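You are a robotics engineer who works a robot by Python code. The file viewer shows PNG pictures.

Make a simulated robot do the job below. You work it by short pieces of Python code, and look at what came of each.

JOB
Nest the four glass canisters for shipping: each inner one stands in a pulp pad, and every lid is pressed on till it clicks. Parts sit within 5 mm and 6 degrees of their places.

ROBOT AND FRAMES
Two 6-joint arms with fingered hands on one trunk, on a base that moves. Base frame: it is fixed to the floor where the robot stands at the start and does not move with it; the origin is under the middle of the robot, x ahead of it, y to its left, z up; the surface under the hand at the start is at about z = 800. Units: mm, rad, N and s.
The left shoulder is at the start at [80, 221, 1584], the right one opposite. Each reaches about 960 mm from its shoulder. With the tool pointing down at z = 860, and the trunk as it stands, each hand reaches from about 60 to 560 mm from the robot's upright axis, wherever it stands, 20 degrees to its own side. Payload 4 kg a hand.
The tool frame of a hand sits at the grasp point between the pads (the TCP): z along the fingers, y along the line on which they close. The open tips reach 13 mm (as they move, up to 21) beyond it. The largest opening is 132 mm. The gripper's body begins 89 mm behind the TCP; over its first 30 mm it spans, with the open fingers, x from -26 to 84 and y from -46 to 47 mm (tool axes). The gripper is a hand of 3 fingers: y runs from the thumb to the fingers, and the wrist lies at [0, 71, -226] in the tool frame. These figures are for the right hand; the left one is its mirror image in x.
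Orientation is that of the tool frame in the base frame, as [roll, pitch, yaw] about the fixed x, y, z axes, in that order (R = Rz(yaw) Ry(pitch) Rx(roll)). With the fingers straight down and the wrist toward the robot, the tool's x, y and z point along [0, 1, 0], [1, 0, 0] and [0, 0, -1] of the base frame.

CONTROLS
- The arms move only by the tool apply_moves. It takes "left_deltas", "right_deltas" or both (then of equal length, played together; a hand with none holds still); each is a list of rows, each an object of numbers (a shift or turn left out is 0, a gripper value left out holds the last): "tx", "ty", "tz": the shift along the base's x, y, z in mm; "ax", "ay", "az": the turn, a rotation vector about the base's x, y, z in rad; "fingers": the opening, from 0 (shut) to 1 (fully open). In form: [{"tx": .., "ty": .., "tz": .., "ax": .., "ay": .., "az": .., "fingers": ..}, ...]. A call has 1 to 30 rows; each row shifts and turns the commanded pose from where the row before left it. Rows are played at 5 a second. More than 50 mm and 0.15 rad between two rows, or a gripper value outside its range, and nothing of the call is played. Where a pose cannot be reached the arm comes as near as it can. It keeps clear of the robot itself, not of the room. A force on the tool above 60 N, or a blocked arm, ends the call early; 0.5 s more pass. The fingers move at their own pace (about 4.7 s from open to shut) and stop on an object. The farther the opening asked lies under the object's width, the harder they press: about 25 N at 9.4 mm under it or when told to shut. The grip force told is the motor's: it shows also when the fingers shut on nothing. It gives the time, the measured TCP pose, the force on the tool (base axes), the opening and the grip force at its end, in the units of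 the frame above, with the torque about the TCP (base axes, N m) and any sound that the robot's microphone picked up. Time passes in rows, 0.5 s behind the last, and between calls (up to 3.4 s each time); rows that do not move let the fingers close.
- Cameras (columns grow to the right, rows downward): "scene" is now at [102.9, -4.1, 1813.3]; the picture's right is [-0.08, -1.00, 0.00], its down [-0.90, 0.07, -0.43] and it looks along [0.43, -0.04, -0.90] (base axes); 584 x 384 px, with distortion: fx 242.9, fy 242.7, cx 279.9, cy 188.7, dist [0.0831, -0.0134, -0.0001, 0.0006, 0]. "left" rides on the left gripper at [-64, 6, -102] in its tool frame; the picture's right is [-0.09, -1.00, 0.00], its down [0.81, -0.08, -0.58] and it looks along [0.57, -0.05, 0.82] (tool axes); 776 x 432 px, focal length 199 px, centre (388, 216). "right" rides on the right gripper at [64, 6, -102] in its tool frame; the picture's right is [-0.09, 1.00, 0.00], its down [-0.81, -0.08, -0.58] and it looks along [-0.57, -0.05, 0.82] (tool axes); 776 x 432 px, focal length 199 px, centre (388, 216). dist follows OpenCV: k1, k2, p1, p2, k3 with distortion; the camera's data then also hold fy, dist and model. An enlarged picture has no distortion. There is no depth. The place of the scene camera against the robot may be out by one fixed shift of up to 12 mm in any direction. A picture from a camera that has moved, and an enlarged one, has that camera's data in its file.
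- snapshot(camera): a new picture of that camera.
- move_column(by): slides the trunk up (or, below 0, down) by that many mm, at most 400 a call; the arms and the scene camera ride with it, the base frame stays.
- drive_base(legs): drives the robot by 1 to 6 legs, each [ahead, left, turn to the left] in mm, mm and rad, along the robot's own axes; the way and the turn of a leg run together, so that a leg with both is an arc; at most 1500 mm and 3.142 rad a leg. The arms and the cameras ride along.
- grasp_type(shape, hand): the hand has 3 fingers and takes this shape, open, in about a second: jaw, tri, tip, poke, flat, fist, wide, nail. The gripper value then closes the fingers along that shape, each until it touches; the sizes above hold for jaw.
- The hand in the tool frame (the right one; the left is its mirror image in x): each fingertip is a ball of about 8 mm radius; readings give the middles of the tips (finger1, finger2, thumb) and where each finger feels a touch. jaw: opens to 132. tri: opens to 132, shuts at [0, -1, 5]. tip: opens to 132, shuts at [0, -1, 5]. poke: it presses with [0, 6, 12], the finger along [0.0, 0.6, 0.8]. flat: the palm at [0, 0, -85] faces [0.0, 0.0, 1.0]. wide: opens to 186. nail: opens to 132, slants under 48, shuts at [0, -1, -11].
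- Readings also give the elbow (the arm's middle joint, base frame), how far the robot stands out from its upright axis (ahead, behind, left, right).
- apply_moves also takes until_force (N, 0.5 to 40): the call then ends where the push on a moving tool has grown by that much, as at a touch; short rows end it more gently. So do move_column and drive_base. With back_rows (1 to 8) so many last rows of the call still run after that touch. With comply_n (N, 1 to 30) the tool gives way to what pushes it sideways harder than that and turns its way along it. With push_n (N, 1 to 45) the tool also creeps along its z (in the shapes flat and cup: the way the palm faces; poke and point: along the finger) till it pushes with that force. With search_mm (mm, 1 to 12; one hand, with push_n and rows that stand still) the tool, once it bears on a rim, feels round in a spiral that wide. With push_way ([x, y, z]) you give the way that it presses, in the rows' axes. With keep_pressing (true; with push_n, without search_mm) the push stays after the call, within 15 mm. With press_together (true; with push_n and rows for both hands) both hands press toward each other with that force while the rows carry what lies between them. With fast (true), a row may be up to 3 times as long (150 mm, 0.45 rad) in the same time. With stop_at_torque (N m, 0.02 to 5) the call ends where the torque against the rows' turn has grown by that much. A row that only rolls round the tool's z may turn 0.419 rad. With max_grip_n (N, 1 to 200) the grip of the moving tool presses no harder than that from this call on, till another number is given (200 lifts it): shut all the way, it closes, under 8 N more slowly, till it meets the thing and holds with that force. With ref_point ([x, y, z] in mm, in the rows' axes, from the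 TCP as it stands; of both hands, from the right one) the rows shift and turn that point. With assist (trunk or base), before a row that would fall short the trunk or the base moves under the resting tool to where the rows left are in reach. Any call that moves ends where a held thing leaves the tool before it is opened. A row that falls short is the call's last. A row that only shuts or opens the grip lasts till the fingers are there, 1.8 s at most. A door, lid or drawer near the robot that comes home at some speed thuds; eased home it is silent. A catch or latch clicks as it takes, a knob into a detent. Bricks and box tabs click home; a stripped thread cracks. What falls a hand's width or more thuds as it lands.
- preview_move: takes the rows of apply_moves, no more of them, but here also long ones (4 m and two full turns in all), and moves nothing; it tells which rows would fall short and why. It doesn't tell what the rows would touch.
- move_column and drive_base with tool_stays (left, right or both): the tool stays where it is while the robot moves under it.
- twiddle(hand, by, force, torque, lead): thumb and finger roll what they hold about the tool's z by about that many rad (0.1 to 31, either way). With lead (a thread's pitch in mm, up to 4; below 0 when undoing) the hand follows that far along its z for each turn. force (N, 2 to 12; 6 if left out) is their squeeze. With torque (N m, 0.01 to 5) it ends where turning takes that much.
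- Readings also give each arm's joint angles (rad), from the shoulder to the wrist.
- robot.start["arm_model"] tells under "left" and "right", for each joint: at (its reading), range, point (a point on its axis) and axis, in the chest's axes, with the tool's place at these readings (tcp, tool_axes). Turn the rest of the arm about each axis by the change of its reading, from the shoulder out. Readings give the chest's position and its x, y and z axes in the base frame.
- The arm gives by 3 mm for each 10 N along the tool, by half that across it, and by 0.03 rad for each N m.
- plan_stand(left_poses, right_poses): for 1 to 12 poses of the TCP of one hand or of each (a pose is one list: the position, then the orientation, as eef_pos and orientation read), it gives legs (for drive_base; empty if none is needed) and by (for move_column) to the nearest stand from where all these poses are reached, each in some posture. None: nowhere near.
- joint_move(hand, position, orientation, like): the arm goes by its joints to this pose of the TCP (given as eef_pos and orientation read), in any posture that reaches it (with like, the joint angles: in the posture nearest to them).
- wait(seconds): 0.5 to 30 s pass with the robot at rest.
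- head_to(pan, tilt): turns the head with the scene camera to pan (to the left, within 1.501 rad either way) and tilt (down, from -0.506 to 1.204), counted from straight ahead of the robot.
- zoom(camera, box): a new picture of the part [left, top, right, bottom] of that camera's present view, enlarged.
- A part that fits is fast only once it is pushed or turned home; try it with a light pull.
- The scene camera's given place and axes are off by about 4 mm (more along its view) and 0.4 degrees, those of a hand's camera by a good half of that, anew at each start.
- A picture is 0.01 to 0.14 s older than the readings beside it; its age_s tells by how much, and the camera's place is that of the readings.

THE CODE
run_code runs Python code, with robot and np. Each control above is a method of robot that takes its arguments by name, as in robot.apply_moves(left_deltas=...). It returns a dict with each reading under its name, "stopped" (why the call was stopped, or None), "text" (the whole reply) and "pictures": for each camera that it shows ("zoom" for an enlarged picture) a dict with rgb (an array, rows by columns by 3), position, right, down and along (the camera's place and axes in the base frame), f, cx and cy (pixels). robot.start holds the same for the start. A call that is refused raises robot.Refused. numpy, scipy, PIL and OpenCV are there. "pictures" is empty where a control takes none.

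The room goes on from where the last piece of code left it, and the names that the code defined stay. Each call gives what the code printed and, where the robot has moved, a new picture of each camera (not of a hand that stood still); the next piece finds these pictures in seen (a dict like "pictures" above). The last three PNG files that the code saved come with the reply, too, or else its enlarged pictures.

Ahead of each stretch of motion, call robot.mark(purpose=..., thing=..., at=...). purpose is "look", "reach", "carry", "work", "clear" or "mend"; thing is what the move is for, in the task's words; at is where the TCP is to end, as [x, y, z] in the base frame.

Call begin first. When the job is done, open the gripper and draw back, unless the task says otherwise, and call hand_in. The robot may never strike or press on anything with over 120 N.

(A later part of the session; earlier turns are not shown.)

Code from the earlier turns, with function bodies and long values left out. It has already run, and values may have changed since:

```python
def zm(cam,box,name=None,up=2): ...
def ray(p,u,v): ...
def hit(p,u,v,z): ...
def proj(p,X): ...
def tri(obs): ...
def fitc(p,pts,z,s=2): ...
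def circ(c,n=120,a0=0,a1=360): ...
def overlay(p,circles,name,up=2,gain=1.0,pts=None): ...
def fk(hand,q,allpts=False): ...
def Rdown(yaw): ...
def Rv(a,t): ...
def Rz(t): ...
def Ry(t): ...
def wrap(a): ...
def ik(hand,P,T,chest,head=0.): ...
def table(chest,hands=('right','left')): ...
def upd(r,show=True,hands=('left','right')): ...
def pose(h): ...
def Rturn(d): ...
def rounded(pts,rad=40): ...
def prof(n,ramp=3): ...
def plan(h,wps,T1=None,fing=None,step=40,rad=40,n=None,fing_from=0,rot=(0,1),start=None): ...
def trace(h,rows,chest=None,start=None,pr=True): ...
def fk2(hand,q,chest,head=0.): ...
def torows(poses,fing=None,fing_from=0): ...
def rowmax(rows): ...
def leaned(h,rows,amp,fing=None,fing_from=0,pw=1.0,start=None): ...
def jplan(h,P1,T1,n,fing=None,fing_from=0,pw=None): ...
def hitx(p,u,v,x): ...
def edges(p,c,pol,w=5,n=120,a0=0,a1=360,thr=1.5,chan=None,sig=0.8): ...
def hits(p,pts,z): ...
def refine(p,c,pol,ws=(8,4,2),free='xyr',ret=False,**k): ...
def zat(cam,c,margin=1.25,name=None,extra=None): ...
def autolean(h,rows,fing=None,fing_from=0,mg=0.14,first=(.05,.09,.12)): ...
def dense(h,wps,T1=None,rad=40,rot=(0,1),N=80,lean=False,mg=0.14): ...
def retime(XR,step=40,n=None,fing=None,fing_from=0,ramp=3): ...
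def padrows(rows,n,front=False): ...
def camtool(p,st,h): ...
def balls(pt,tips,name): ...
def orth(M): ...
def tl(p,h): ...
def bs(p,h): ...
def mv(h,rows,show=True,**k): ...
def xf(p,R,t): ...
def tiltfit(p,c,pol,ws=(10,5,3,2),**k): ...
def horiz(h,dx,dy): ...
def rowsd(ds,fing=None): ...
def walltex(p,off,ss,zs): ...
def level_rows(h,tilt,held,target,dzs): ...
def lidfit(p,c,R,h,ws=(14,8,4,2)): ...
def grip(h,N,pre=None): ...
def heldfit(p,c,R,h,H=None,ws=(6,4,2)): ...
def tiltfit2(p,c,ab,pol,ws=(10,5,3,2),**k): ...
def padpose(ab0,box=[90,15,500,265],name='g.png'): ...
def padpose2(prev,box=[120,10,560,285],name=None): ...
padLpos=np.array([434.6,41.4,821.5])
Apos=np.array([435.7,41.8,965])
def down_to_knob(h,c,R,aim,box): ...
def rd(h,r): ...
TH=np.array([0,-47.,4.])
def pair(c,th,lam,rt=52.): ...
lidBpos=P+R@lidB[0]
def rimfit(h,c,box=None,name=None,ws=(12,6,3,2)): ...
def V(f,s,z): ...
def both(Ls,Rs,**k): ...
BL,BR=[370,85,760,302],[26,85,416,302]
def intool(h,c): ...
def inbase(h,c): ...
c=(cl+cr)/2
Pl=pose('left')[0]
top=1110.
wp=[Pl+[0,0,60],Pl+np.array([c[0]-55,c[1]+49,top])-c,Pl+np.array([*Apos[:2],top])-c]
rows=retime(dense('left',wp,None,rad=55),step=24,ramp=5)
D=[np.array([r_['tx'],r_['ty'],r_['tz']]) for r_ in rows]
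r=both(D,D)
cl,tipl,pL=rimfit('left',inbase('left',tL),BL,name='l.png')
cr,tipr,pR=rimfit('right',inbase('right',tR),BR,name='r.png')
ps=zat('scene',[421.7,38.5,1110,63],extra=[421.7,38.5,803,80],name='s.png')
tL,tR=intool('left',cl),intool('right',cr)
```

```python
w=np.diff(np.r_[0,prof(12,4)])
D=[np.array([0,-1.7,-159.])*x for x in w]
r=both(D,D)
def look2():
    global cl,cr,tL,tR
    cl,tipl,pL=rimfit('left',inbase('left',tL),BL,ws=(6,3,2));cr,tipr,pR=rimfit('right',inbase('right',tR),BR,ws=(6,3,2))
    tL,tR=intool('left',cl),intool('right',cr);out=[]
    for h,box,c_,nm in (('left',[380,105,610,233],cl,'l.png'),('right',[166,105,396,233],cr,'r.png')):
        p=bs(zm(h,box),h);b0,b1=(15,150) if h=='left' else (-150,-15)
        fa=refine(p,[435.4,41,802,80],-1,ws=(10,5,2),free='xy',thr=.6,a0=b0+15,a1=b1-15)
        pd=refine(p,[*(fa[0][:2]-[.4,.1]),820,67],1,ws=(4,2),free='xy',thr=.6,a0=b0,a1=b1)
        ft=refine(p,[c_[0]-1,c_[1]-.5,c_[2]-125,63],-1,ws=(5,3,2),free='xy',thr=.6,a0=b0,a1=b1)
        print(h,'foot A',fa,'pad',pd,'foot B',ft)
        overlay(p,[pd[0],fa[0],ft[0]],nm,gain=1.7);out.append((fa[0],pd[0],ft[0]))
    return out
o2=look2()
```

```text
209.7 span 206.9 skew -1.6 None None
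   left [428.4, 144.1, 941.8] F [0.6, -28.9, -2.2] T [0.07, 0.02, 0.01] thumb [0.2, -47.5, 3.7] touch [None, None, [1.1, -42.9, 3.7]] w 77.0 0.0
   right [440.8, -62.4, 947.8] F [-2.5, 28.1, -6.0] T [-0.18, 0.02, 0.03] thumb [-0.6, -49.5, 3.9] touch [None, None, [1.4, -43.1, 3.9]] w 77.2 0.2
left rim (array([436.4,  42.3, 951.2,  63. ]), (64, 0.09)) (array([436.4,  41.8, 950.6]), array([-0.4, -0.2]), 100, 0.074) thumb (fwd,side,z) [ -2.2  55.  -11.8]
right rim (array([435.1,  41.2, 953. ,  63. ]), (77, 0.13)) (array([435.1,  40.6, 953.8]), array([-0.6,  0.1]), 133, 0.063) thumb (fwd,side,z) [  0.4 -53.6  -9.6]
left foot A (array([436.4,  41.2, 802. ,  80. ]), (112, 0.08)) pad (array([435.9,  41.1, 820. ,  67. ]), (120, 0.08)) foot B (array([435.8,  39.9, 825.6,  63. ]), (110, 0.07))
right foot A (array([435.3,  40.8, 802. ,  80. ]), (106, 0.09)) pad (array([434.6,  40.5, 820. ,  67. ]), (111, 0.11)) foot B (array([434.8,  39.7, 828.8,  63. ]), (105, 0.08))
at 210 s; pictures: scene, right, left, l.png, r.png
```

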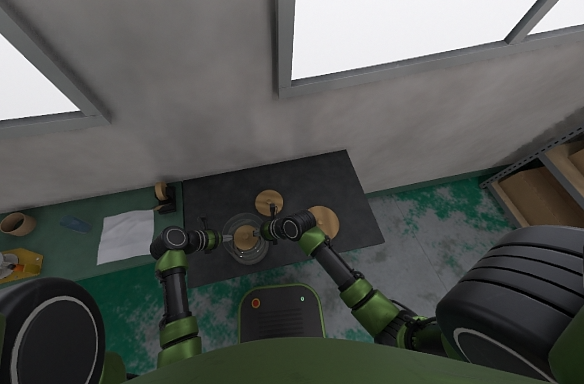

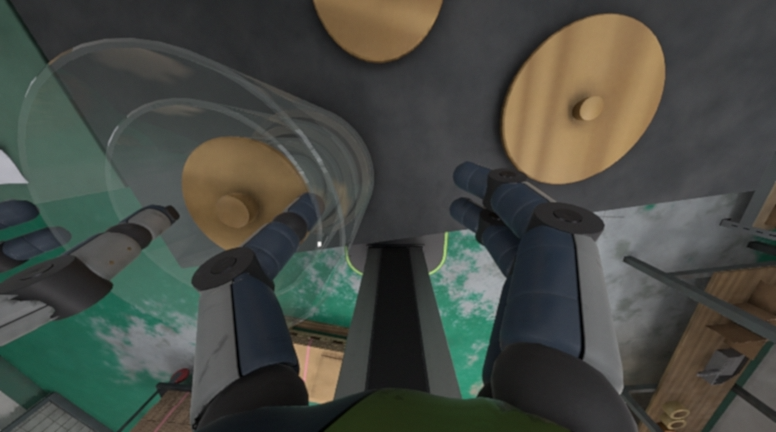

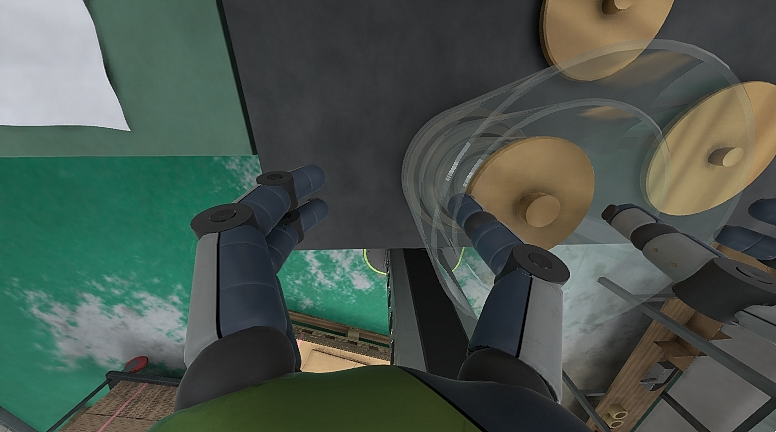

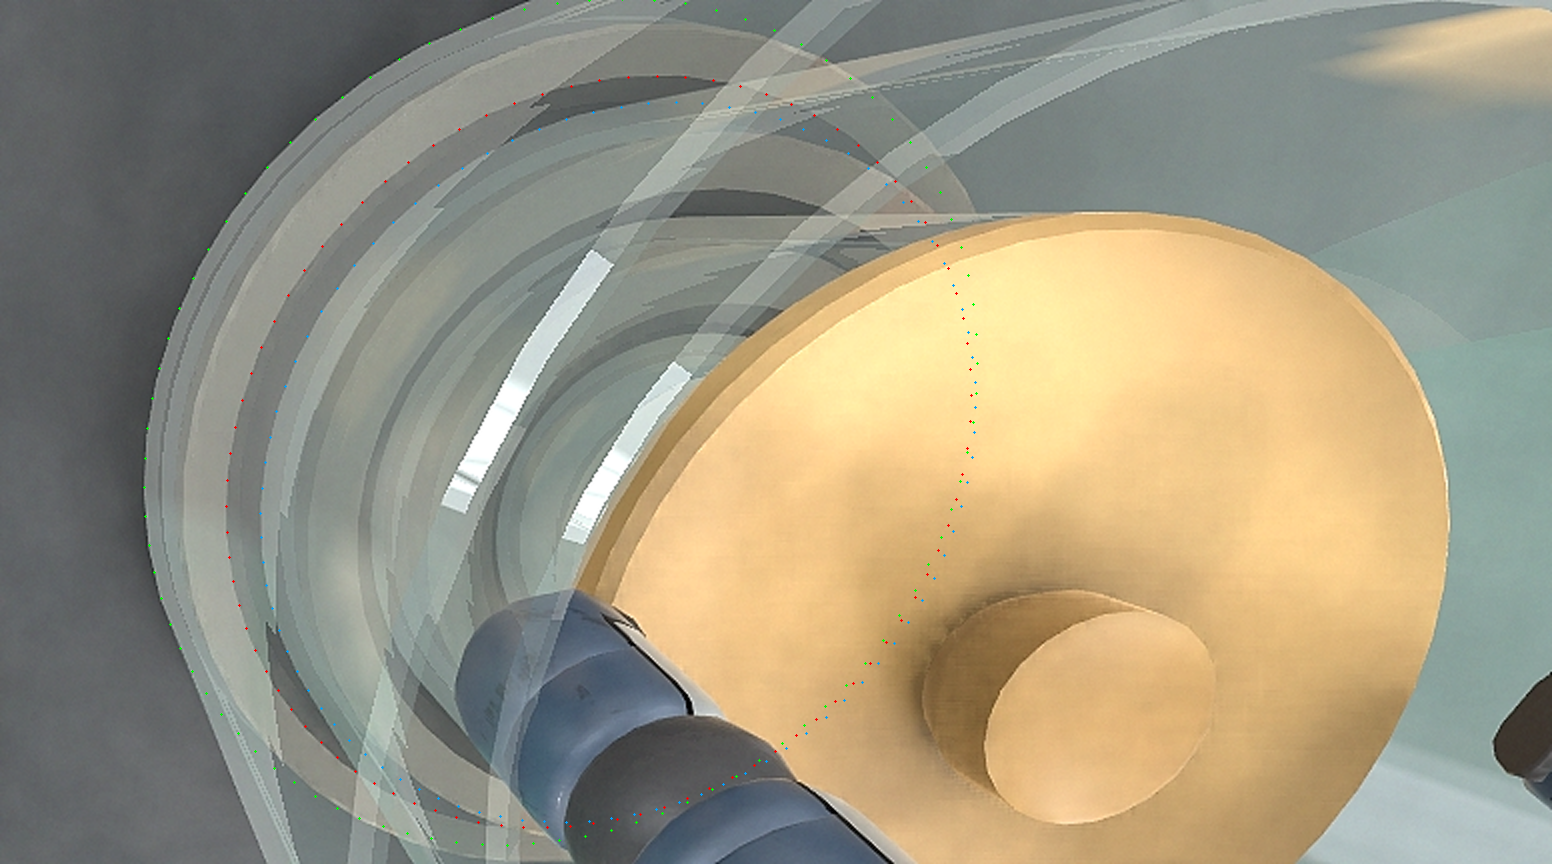

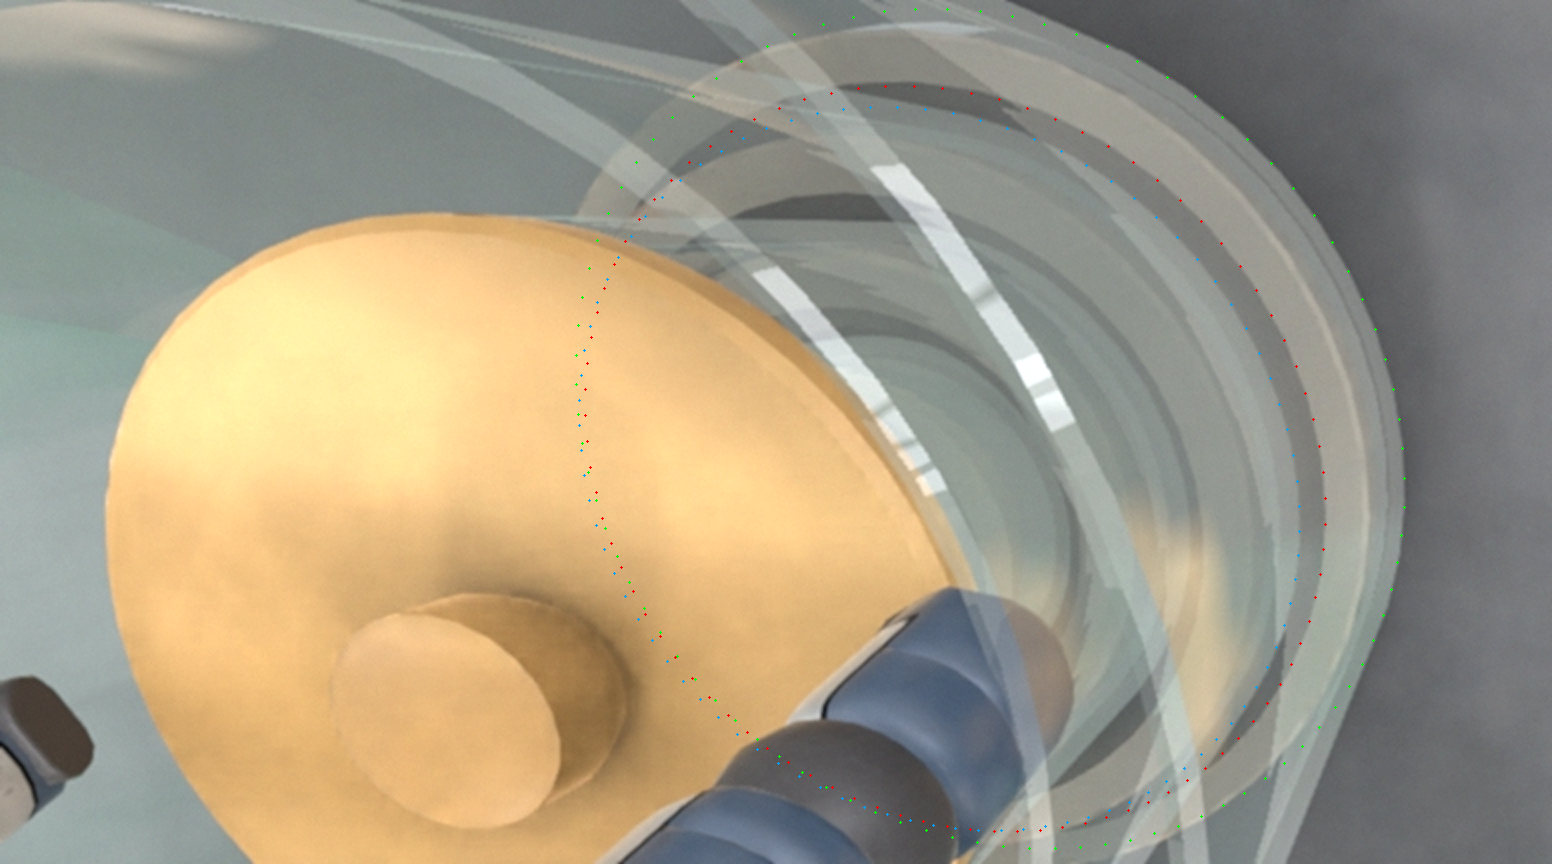

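```python
zs=[3,4.5,4.5,3,2,1.5,1.5,1.5]
Ld=[np.array([.3 if i==0 else 0,0,-z+(.4 if i==0 else 0)]) for i,z in enumerate(zs)]
Rd=[np.array([.3 if i==0 else 0,0,-z-(.6 if i==0 else 0)]) for i,z in enumerate(zs)]
r=both(Ld,Rd,until_force=6)
o2=look2()
```

```text
211.9 span 193.2 skew -2.3 None stopped in row 8 (left hand): the force on the tool changed by as much as was asked; the commanded pose now lies on the row's line, as far along as the tool got
   left [429.8, 137.4, 927.1] F [1.9, -22.2, 0.1] T [-0.07, 0.0, 0.04] thumb [-0.4, -43.5, 4.0] touch [None, None, [0.8, -38.0, 3.8]] w 72.1 0.1
   right [442.2, -55.4, 930.5] F [-1.5, 22.3, -4.3] T [-0.07, 0.0, 0.08] thumb [0.0, -42.9, 4.5] touch [None, None, [1.0, -37.9, 3.7]] w 71.8 0.0
left rim (array([438.6,  35.9, 937.4,  63. ]), (33, 0.16)) (array([438.8,  35.9, 937.3]), array([0.3, 0.4]), 53, 0.176) thumb (fwd,side,z) [ -2.5  58.2 -12.7]
right rim (array([436.2,  48.7, 935.2,  63. ]), (21, 0.21)) (array([436.4,  48.7, 934.6]), array([-1.4,  2.2]), 60, 0.107) thumb (fwd,side,z) [  1.1 -61.3  -7.8]
left foot A (array([438.,  40., 802.,  80.]), (108, 0.08)) pad (array([437.1,  40.4, 820. ,  67. ]), (115, 0.1)) foot B (array([437.3,  36.4, 812.3,  63. ]), (79, 0.13))
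right foot A (array([434.9,  42.3, 802. ,  80. ]), (100, 0.09)) pad (array([433.8,  42.5, 820. ,  67. ]), (111, 0.09)) foot B (array([433.5,  46.5, 809.6,  63. ]), (97, 0.12))
at 212 s; pictures: scene, right, left, l.png, r.png
```

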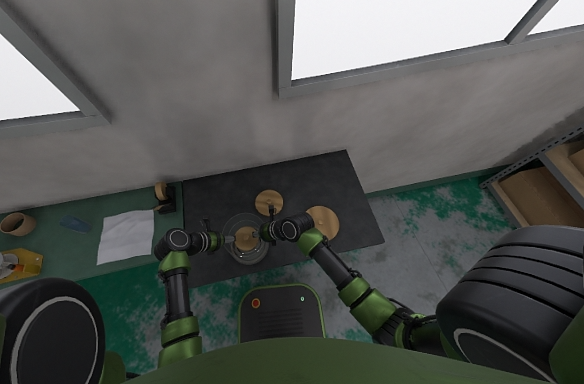

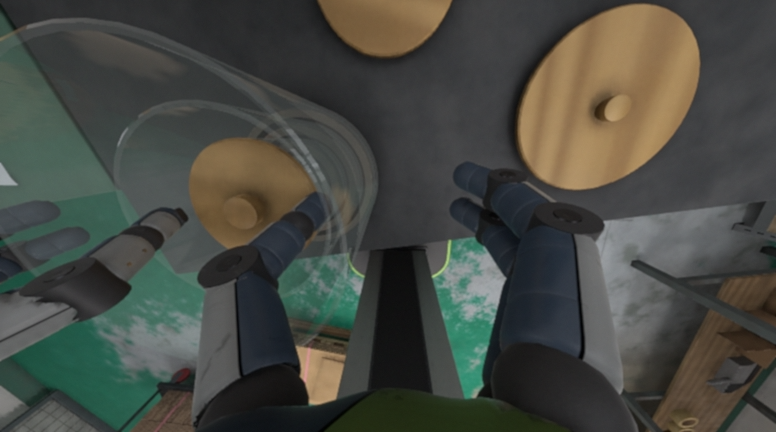

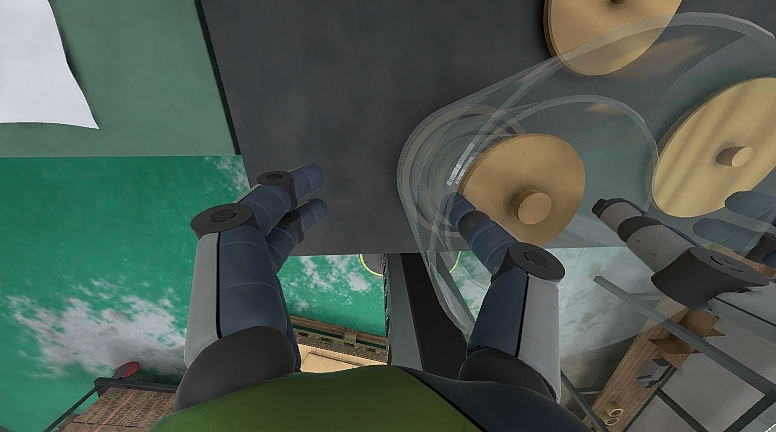

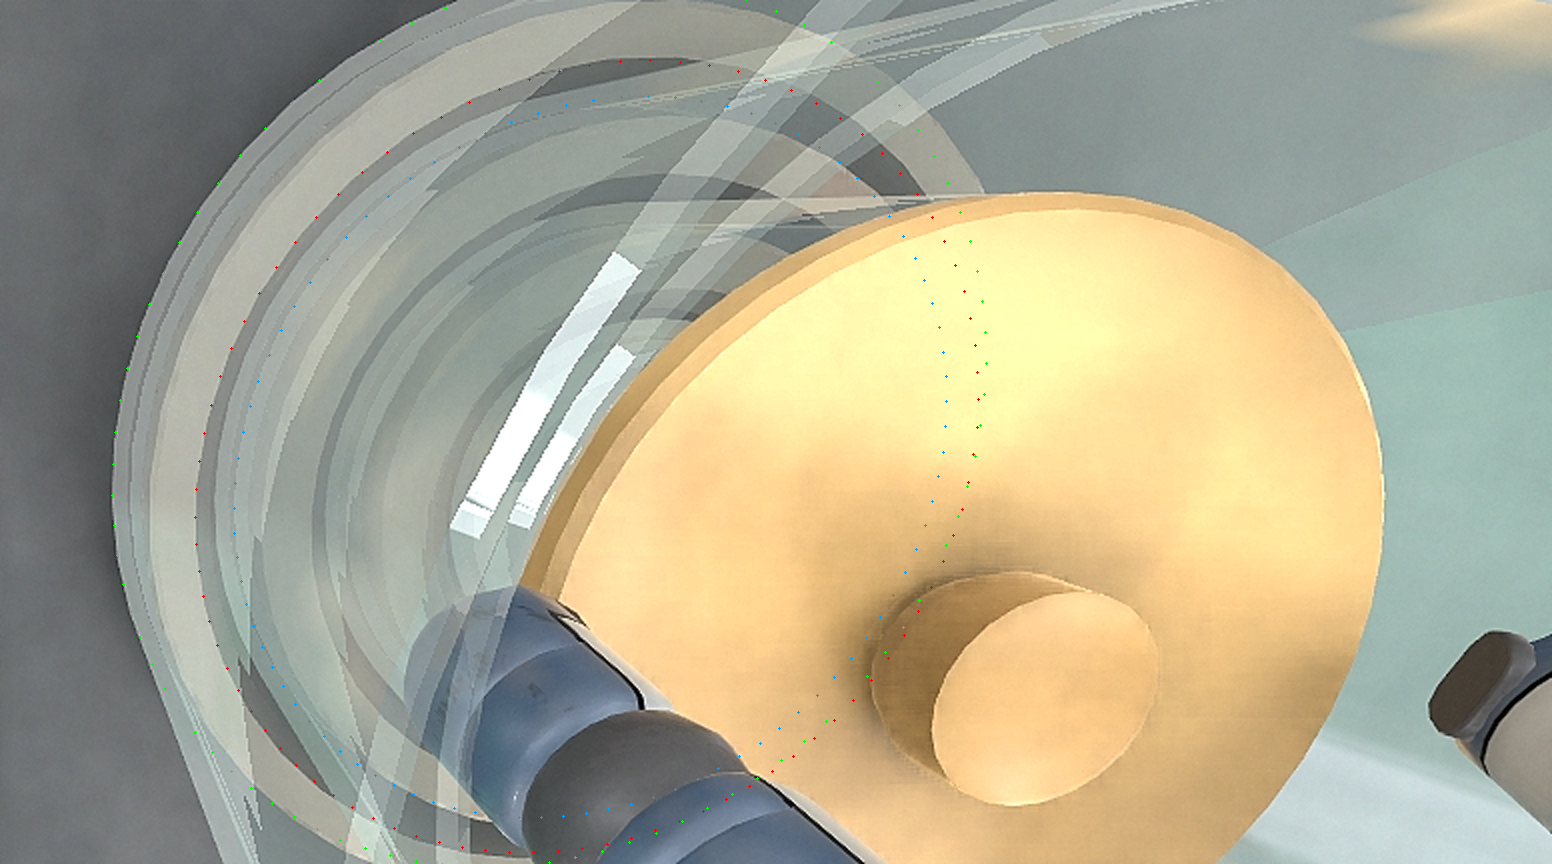

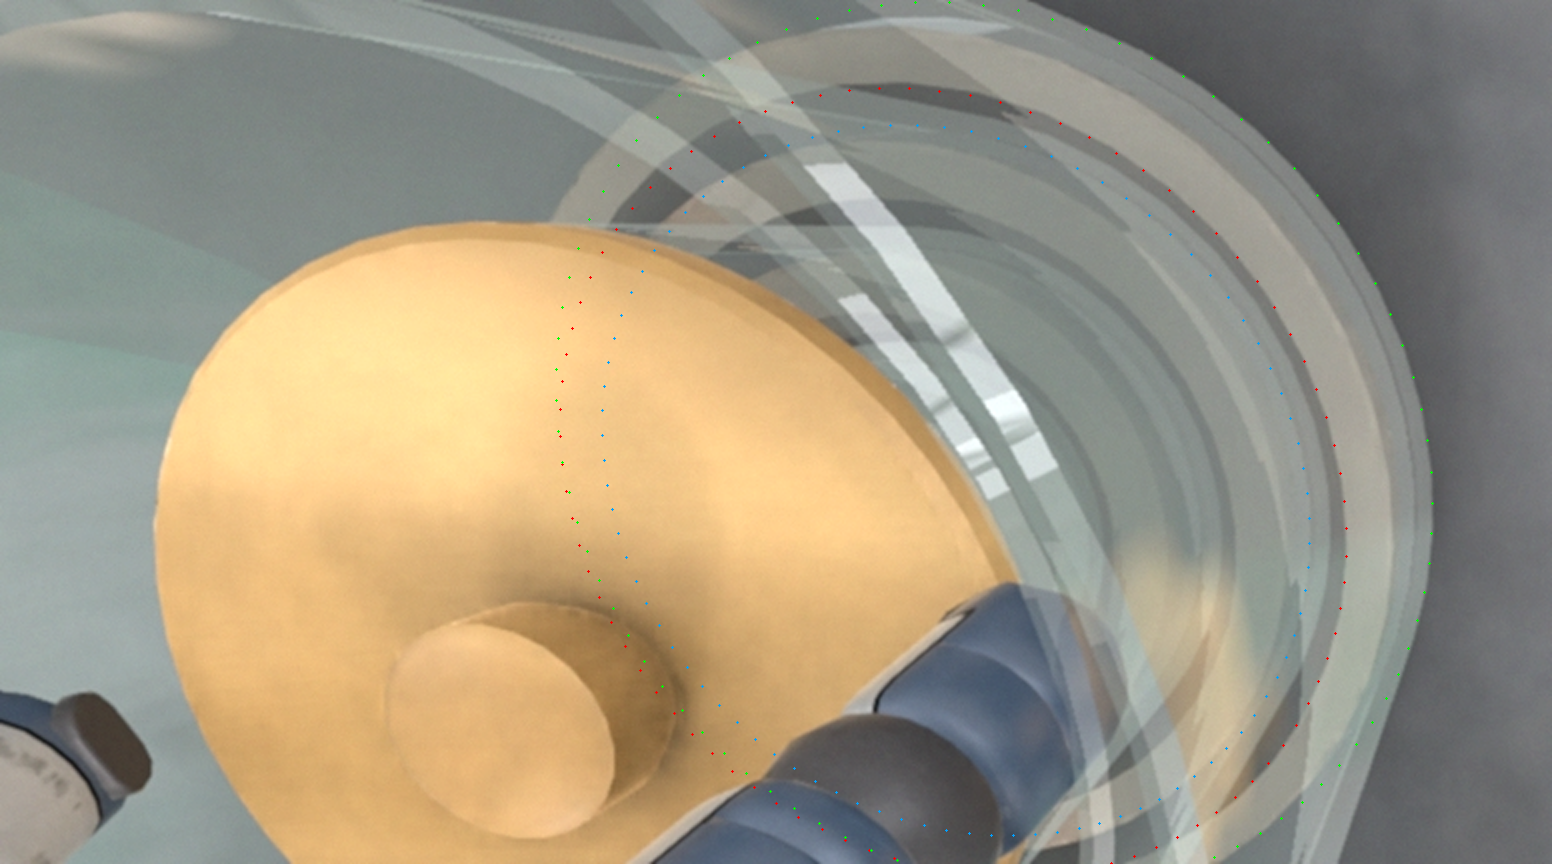

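```python
def look3(names=('l.png','r.png')):
    for h,box,nm,c0 in (('left',[340,5,776,248],names[0],[437.5,40.5]),('right',[0,10,436,253],names[1],[435.5,42])):
        p=bs(zm(h,box),h)
        a=refine(p,[*c0,966,80],-1,ws=(10,5,3),free='xyz',thr=.6);a2=tiltfit(p,a[0],-1,ws=(3,2),thr=.6)
        b=refine(p,[*a2[0][:2],a2[0][2]-30,63],-1,ws=(6,4,2),free='xyz',thr=.6);b2=tiltfit(p,b[0],-1,ws=(3,2),thr=.6)
        c=refine(p,[*b2[0][:2],b2[0][2]-25,45.8],-1,ws=(6,4,2),free='xyz',thr=3,chan=[1,0,-1],**(dict(a0=190,a1=330) if h=='left' else dict(a0=30,a1=170)))
        print(h,'A',a2,'\n   B',b2,'\n   lid C',c);overlay(p,[a[0],b[0],c[0]],nm,gain=1.5)
look3()
```

```text
left A (array([438.9,  40.2, 967. ]), array([0.4, 0.2]), 29, 0.045) 
   B (array([438.8,  40.6, 937.3]), array([0. , 0.4]), 87, 0.063) 
   lid C (array([438.4,  40.9, 912.5,  45.8]), (90, 0.01))
right A (array([435.3,  42.1, 968.6]), array([-0.1, -0.1]), 48, 0.057) 
   B (array([435.2,  42. , 938. ]), array([-0.1,  0.1]), 98, 0.049) 
   lid C (array([435.3,  40.5, 913.9,  45.8]), (93, 0.0))
at 212 s; pictures: l.png, r.png
```

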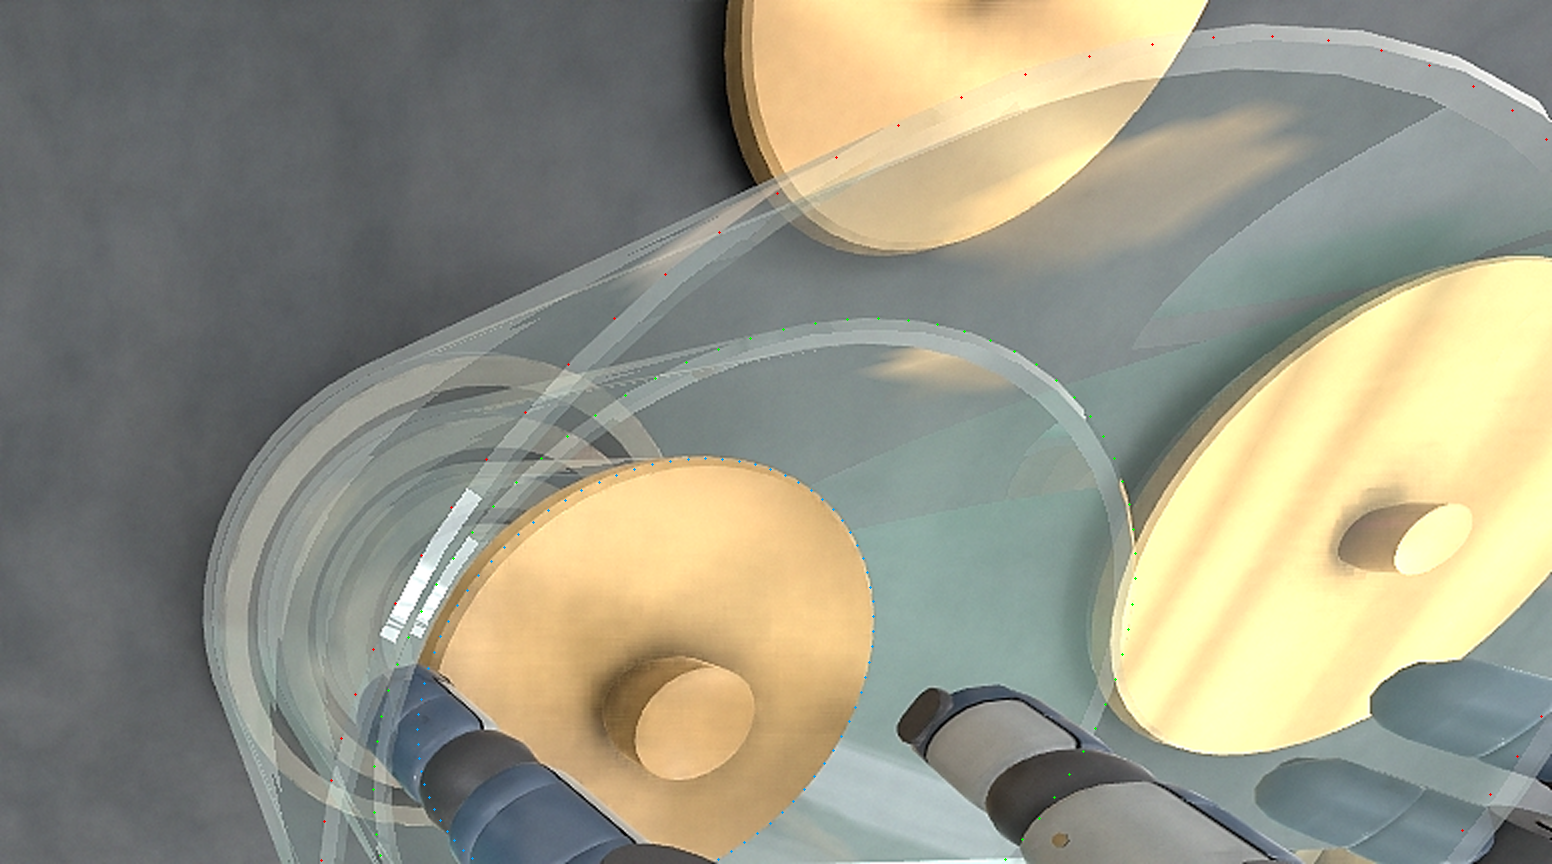

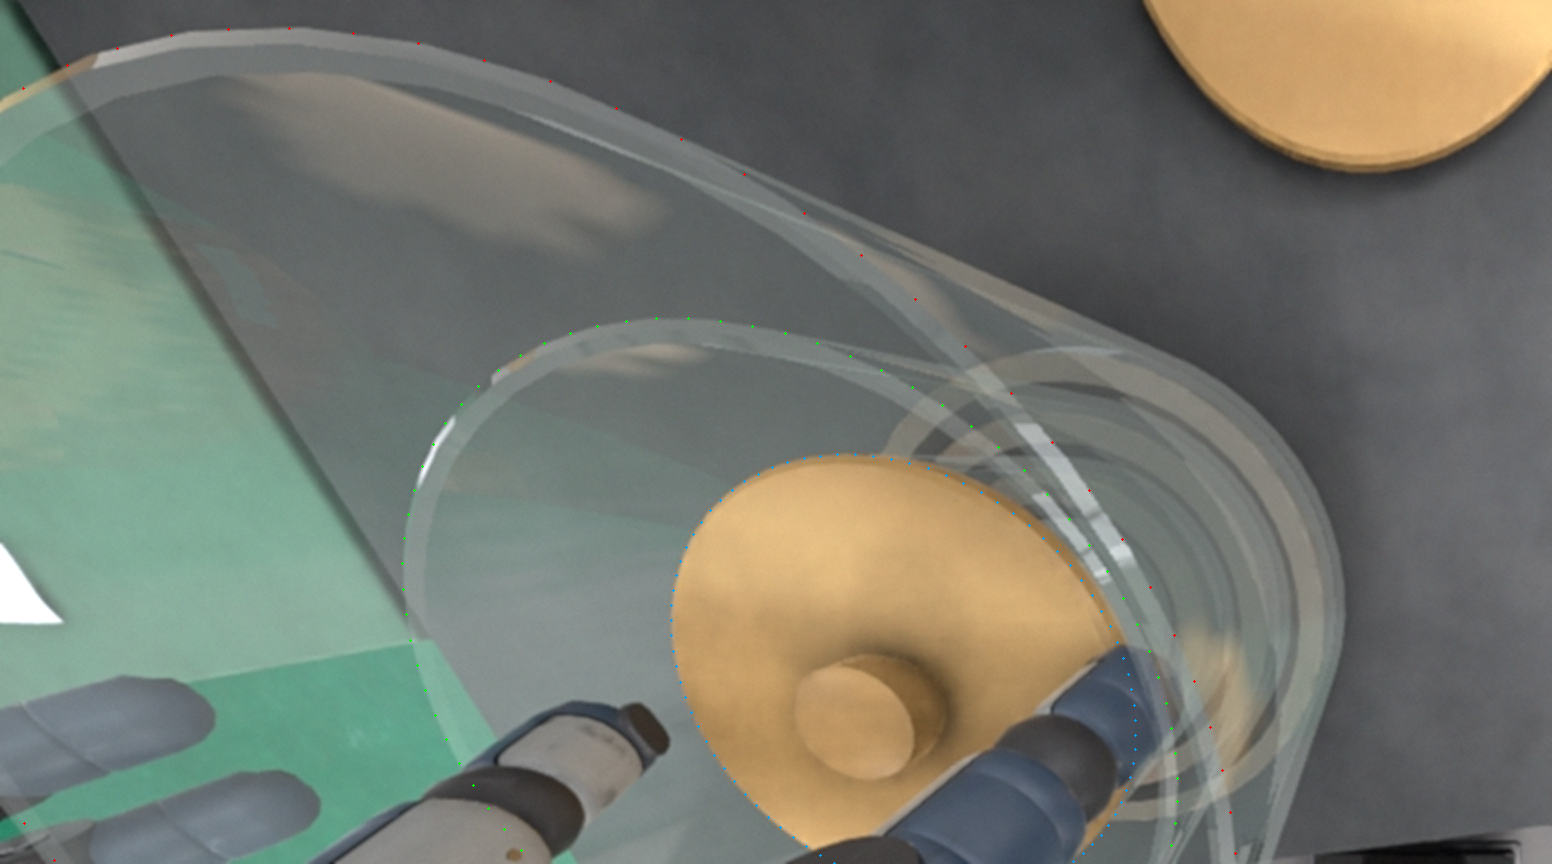

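```python
robot.mark(purpose='clear',thing='second canister',at=[430,135,995])
r=both([V(0,-2.5,0),V(0,-2.5,.5),V(0,0,0),V(0,0,0)],[V(0,2.5,-.7),V(0,2.5,0),V(0,0,0),V(0,0,0)])
```

```text
213.3 span 190.3 skew -3.8 None None
   left [428.4, 135.4, 925.9] F [0.9, -13.0, -0.3] T [0.01, 0.02, 0.04] thumb [-0.6, -42.0, 4.2] touch [None, None, [0.7, -36.1, 4.2]] w 70.4 0.1
   right [442.2, -54.4, 930.3] F [-1.7, 13.2, 0.1] T [0.03, 0.03, 0.04] thumb [-0.7, -41.5, 3.7] touch [None, None, [0.5, -35.3, 3.7]] w 70.0 0.1
at 213 s; pictures: scene
```

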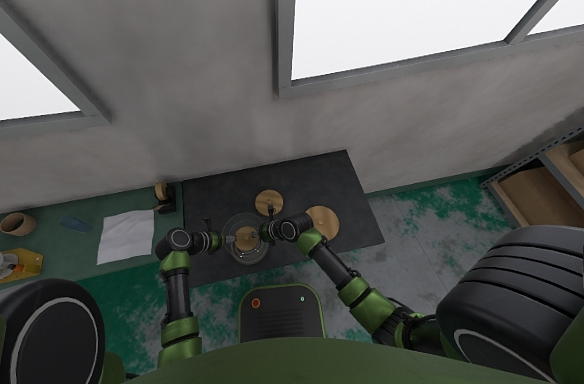

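```python
r=both([V(0,-1.5,.5),V(0,-1.5,.5),V(0,0,0)],[V(0,1.5,0),V(0,1.5,0),V(0,0,0)])
```

```text
214.6 span 191.7 skew -2.8 None None
   left [429.0, 136.6, 928.7] F [-0.4, -1.5, -1.3] T [0.0, 0.0, 0.01] thumb [-0.4, -43.4, 4.5] touch [None, None, [2.2, -36.5, 3.8]] w 71.6 0.0
   right [441.8, -54.7, 930.1] F [0.2, 2.8, 0.3] T [0.04, 0.02, 0.0] thumb [0.3, -41.9, 3.9] touch [None, None, [1.5, -36.0, 3.7]] w 71.4 0.1
at 215 s; pictures: scene
```

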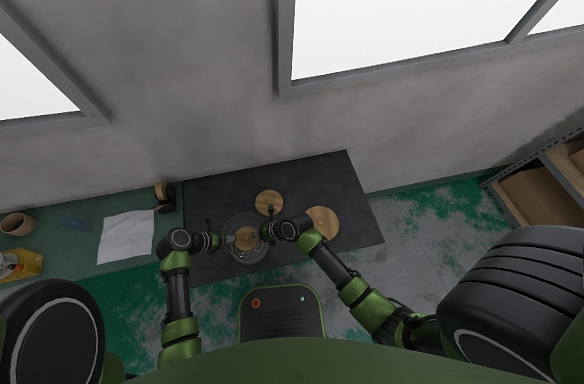

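```python
Pl,Pr=pose('left')[0],pose('right')[0]
Tl=Rturn(112);hl=np.array([lidBpos[0],lidBpos[1],860.])-Tl@np.array([0,1.5,0])
Lr=retime(dense('left',[Pl+V(0,-3,8),Pl+V(0,-3,80),[hl[0]-5,hl[1]+5,1008],hl],Tl,rad=32,rot=(.2,.85),N=200),step=34,fing=33,fing_from=4)
Rr=retime(dense('right',[Pr+V(0,3,8),Pr+V(0,3,80),[478,-185,1005],[501,-264,861]],Rturn(-105),rad=32,rot=(.25,.9),N=200),step=34,fing=33,fing_from=4)
n=max(len(Lr),len(Rr));Lr=padrows(Lr,n);Rr=padrows(Rr,n)
ok=True
for a,b,x in zip(trace('left',Lr),trace('right',Rr),Lr):
    ta,tb=a[0]+a[1]@TH,b[0]+b[1]@TH
    print(np.round(a[0]),round(np.linalg.norm(ta[:2]-[437,41])),np.round(b[0]),round(np.linalg.norm(tb[:2]-[436,42])),round(np.linalg.norm(a[0]-b[0])),x.get('fingers'))
print(robot.preview_move(left_deltas=Lr,right_deltas=Rr)['text'])
```

```text
Traceback (most recent call last):
  File "code123", line 7, in <module>
    for a,b,x in zip(trace('left',Lr),trace('right',Rr),Lr):
                     ~~~~~^^^^^^^^^^^
  File "code13", line 45, in trace
    q,m=ik(h,P,R,chest,ST['robot x, y, heading'][2]); out.append((P,R,q,m))
        ~~^^^^^^^^^^^^^^^^^^^^^^^^^^^^^^^^^^^^^^^^^^
  File "code11", line 15, in ik
    M=(Rz(yaw)@Ry(-q2-q4)).T@T@T0.T
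               ~~^^^^^^^^
  File "code11", line 5, in Ry
    def Ry(t): c,s=np.cos(t),np.sin(t); return np.array([[c,0,s],[0,1,0],[-s,0,c]])
                                               ~~~~~~~~^^^^^^^^^^^^^^^^^^^^^^^^^^^^
ValueError: setting an array element with a sequence. The requested array has an inhomogeneous shape after 2 dimensions. The detected shape was (3, 3) + inhomogeneous part.
at 215 s; pictures: none, as the robot has not moved
```

```python
o2=np.arctan2(38,342)
for a,b,x in zip(trace('left',Lr),trace('right',Rr),Lr):
    ta,tb=a[0]+a[1]@TH,b[0]+b[1]@TH
    print(np.round(a[0]),round(np.linalg.norm(ta[:2]-[437,41])),np.round(b[0]),round(np.linalg.norm(tb[:2]-[436,42])),round(np.linalg.norm(a[0]-b[0])),x.get('fingers'))
print(robot.preview_move(left_deltas=Lr,right_deltas=Rr)['text'])
```

```text
17 rows, margins [0.58 0.55 0.49 0.47 0.5  0.55 0.6  0.63 0.66 0.68 0.73 0.81 0.89 0.96
 1.03 0.98 0.95]
17 rows, margins [0.79 0.73 0.65 0.56 0.55 0.55 0.57 0.55 0.57 0.6  0.64 0.67 0.69 0.69
 0.69 0.69 0.69]
[429. 135. 935.] 47 [442. -53. 936.] 48 188 None
[429. 134. 951.] 46 [442. -52. 954.] 47 186 None
[429. 134. 979.] 46 [442. -52. 982.] 47 186 None
[ 440.  124. 1005.] 36 [ 446.  -69. 1007.] 64 192 None
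[ 462.  102. 1009.] 33 [ 455. -100. 1008.] 97 202 0.25
[ 485.   80. 1008.] 54 [ 463. -132. 1007.] 130 213 0.25
[ 508.   58. 1008.] 84 [ 472. -163. 1005.] 163 224 0.25
[ 531.   36. 1008.] 115 [ 480. -191.  990.] 192 233 0.25
[ 553.   15. 1008.] 146 [ 485. -208.  963.] 211 237 0.25
[ 576.   -7. 1008.] 178 [ 489. -223.  935.] 228 244 0.25
[ 598.  -28. 1002.] 209 [ 494. -239.  906.] 245 254 0.25
[607. -36. 974.] 221 [ 498. -253.  882.] 260 259 0.25
[608. -37. 942.] 224 [ 500. -261.  867.] 269 259 0.25
[609. -39. 911.] 226 [ 501. -264.  861.] 272 255 0.25
[610. -39. 883.] 227 [ 501. -264.  861.] 272 250 0.25
[610. -40. 866.] 228 [ 501. -264.  861.] 272 249 0.25
[610. -40. 860.] 228 [ 501. -264.  861.] 272 249 0.25
every row is in reach
left fingertips at the last pose, as now bent (base frame): [[605.0, 3.0, 854.0], [583.0, -5.0, 854.0], [627.0, -83.0, 855.0]]
right fingertips at the last pose, as now bent (base frame): [[501.0, -311.0, 856.0], [478.0, -305.0, 855.0], [512.0, -222.0, 856.0]]
at 215 s; pictures: scene
```

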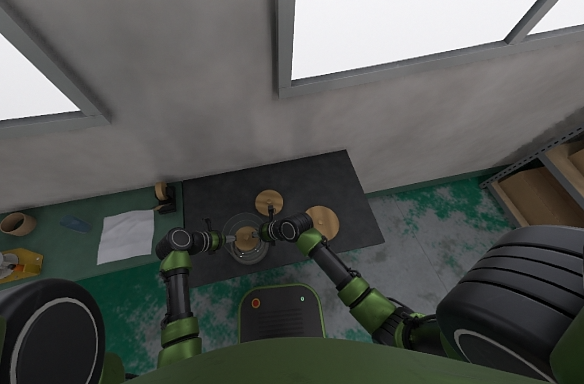

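```python
def pre(rows,d):
    rows=[dict(x) for x in rows]
    for k,v in zip(('tx','ty','tz'),d): rows[7][k]-=float(v)
    return rowsd([d])+rows
robot.mark(purpose='reach',thing='lid of the second canister',at=[610,-40,828])
r=upd(robot.apply_moves(left_deltas=pre(Lr,V(0,-1.5,1.5)),right_deltas=pre(Rr,V(0,1.5,1.5))))
P,R=pose('left');c0=R.T@(np.array([*lidBpos[:2],815.5])-P);print(c0)
pl=tl(zm('left',[220,75,560,265],'g.png'),'left')
cB=lidfit(pl,c0,63,'left');print(cB,P+R@cB)
ps=zat('scene',[421.7,38.5,968,80],extra=[421.7,38.5,803,80],name='s.png')
```

```text
time_s: 219.2
left_eef_pos: [611.0, -43.2, 858.8]
left_orientation: [3.137, 0.0, -2.759]
left_contact_force: [0.3, -0.5, -0.7]
left_torque: [0.01, -0.02, -0.01]
left_width: 33.0
left_grasp_force: 0.0
left_shape: jaw
left_fingertips: [[-12.1, 24.6, 5.1], [11.8, 23.7, 5.2], [1.2, -25.7, 4.1]]
right_eef_pos: [502.4, -262.8, 857.9]
right_orientation: [3.139, -0.004, -0.26]
right_contact_force: [0.4, 0.2, 0.0]
right_torque: [-0.01, -0.02, 0.0]
right_width: 33.2
right_grasp_force: 0.0
right_shape: jaw
right_fingertips: [[12.2, 23.7, 4.9], [-11.8, 24.1, 5.6], [-0.3, -25.7, 4.0]]
robot x, y, heading: [82.6, -64.3, -0.002]
chest position: [84.0, -62.4, 1585.1]
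[-0.53380598  4.28366853 43.3201302 ]
lid edge (array([-7.5,  5.4, 37.8, 62.8]), (14, 0.15)) knob (array([-7.2,  6.2, 23.2, 10.9]), (36, 0.26))
[-7.5  5.4 36.4] [615.87939491 -35.23543627 822.42518412]
at 219 s; pictures: scene, right, left, g.png, s.png
```

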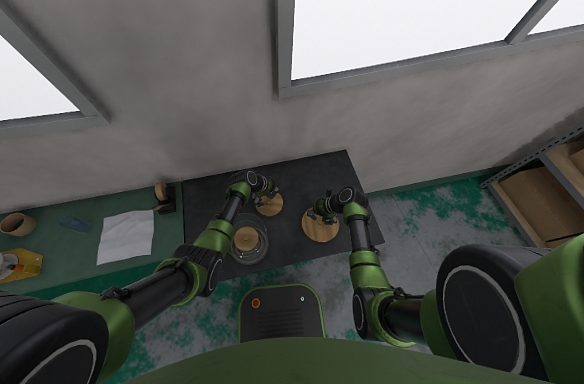

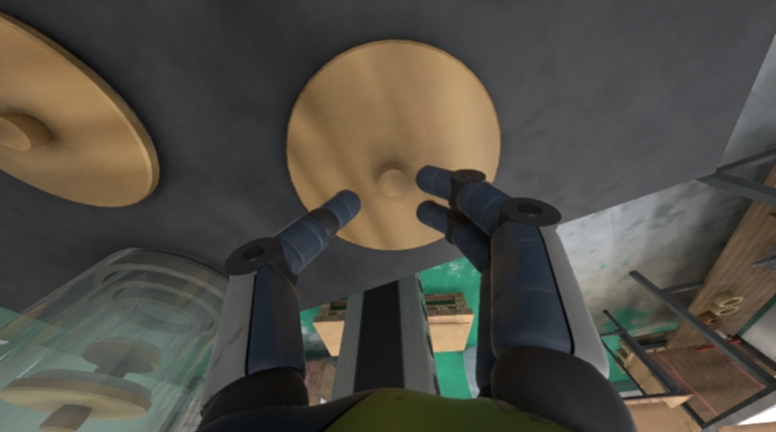

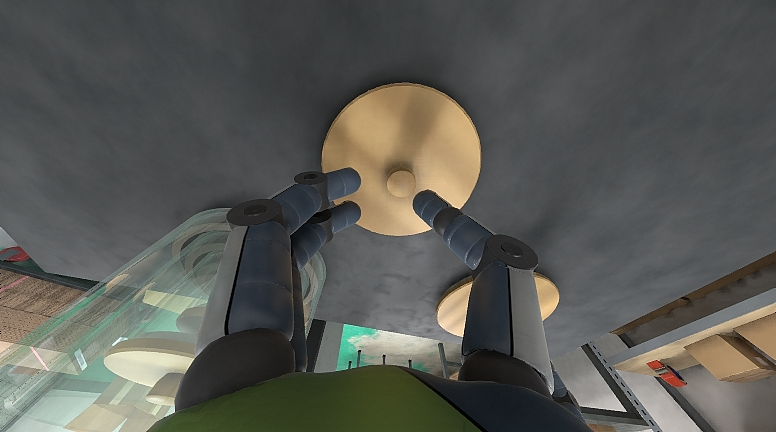

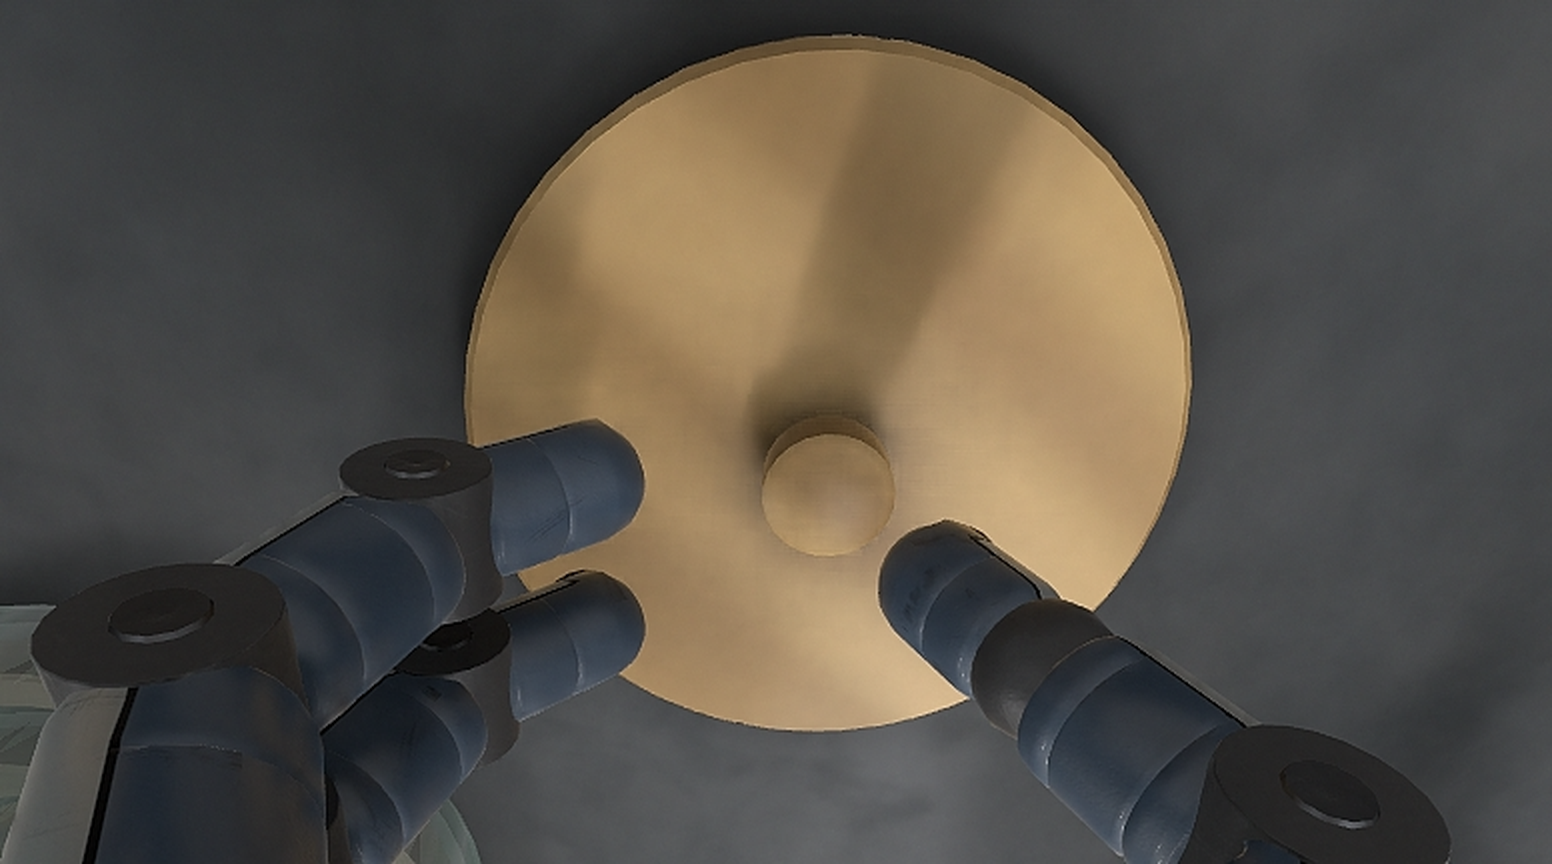

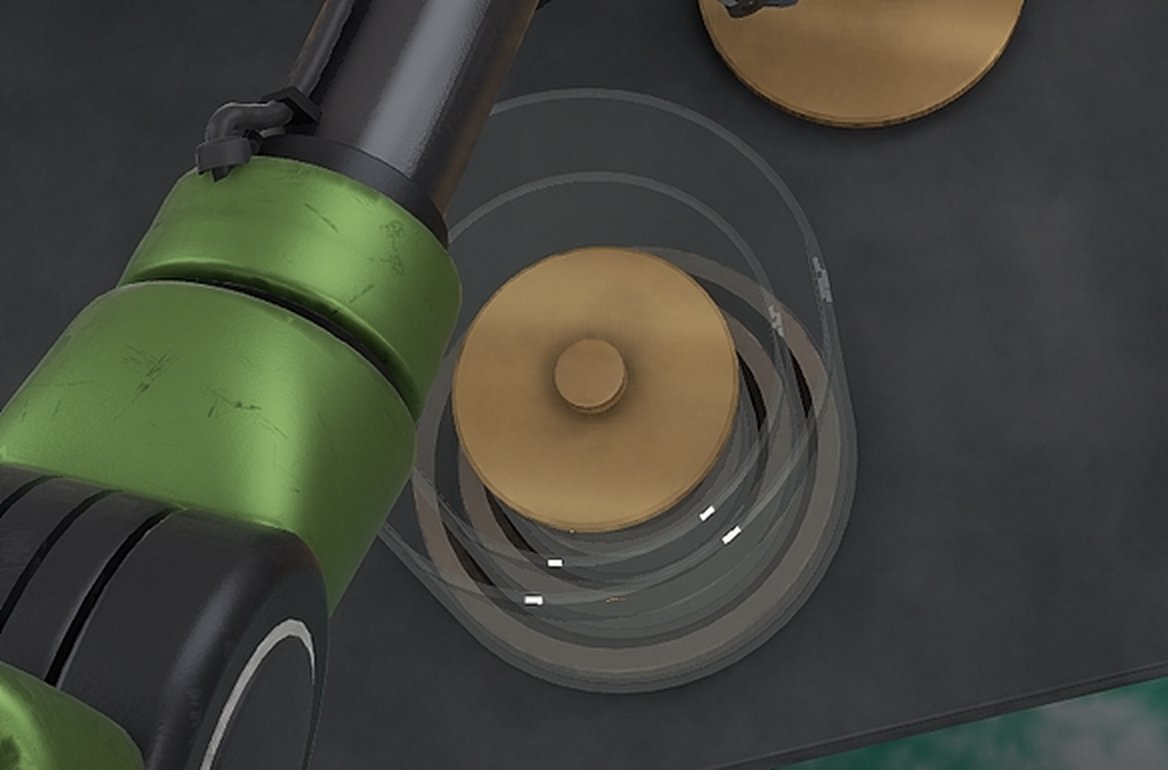

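```python
k=hits(pl,np.array([[829,495]])/2,30.5)[0];print(k)
cB=lidfit(pl,[k[0],k[1],44],63,'left');print(cB,P+R@cB)
a=refine(ps,[421.7,39.5,968,80],-1,ws=(8,4,2),free='xy',thr=.5);b=refine(ps,[*a[0][:2],937.6,63],-1,ws=(6,3,2),free='xy',thr=.5)
c=refine(ps,[*a[0][:2],912,45.8],-1,ws=(8,4,2),free='xy',thr=3,chan=[1,0,-1]);print(a,b,c)
overlay(ps,[a[0],b[0],c[0]],'o.png',gain=1.6)
pr=tl(zm('right',[190,30,600,258],'r.png'),'right');Pr,Rr_=pose('right')
cA=lidfit(pr,Rr_.T@(np.array([500.5,-265.5,816])-Pr),80,'right');print(cA,Pr+Rr_@cA)
```

```text
[ -0.54850021 -11.00100092  30.5       ]
lid edge (array([  0.1, -11.1,  45. ,  62.8]), (83, 0.01)) knob (array([ -0.1, -11.1,  30.4,  10.9]), (115, 0.07))
[  0.1 -11.1  43.6] [614.97636058 -53.34893071 815.14948154]
(array([421.3,  39.6, 968. ,  80. ]), (56, 0.25)) (array([421.1,  39.2, 937.6,  63. ]), (62, 0.25)) (array([420.2,  37.7, 912. ,  45.8]), (120, 0.16))
lid edge (array([-2.7,  2.8, 43. , 79.8]), (84, 0.02)) knob (array([-1.8,  3.3, 28.4, 10.9]), (102, 0.12))
[-2.7  2.8 41.6] [ 499.20399583 -264.95877067  816.29693201]
at 219 s; pictures: o.png, r.png
```

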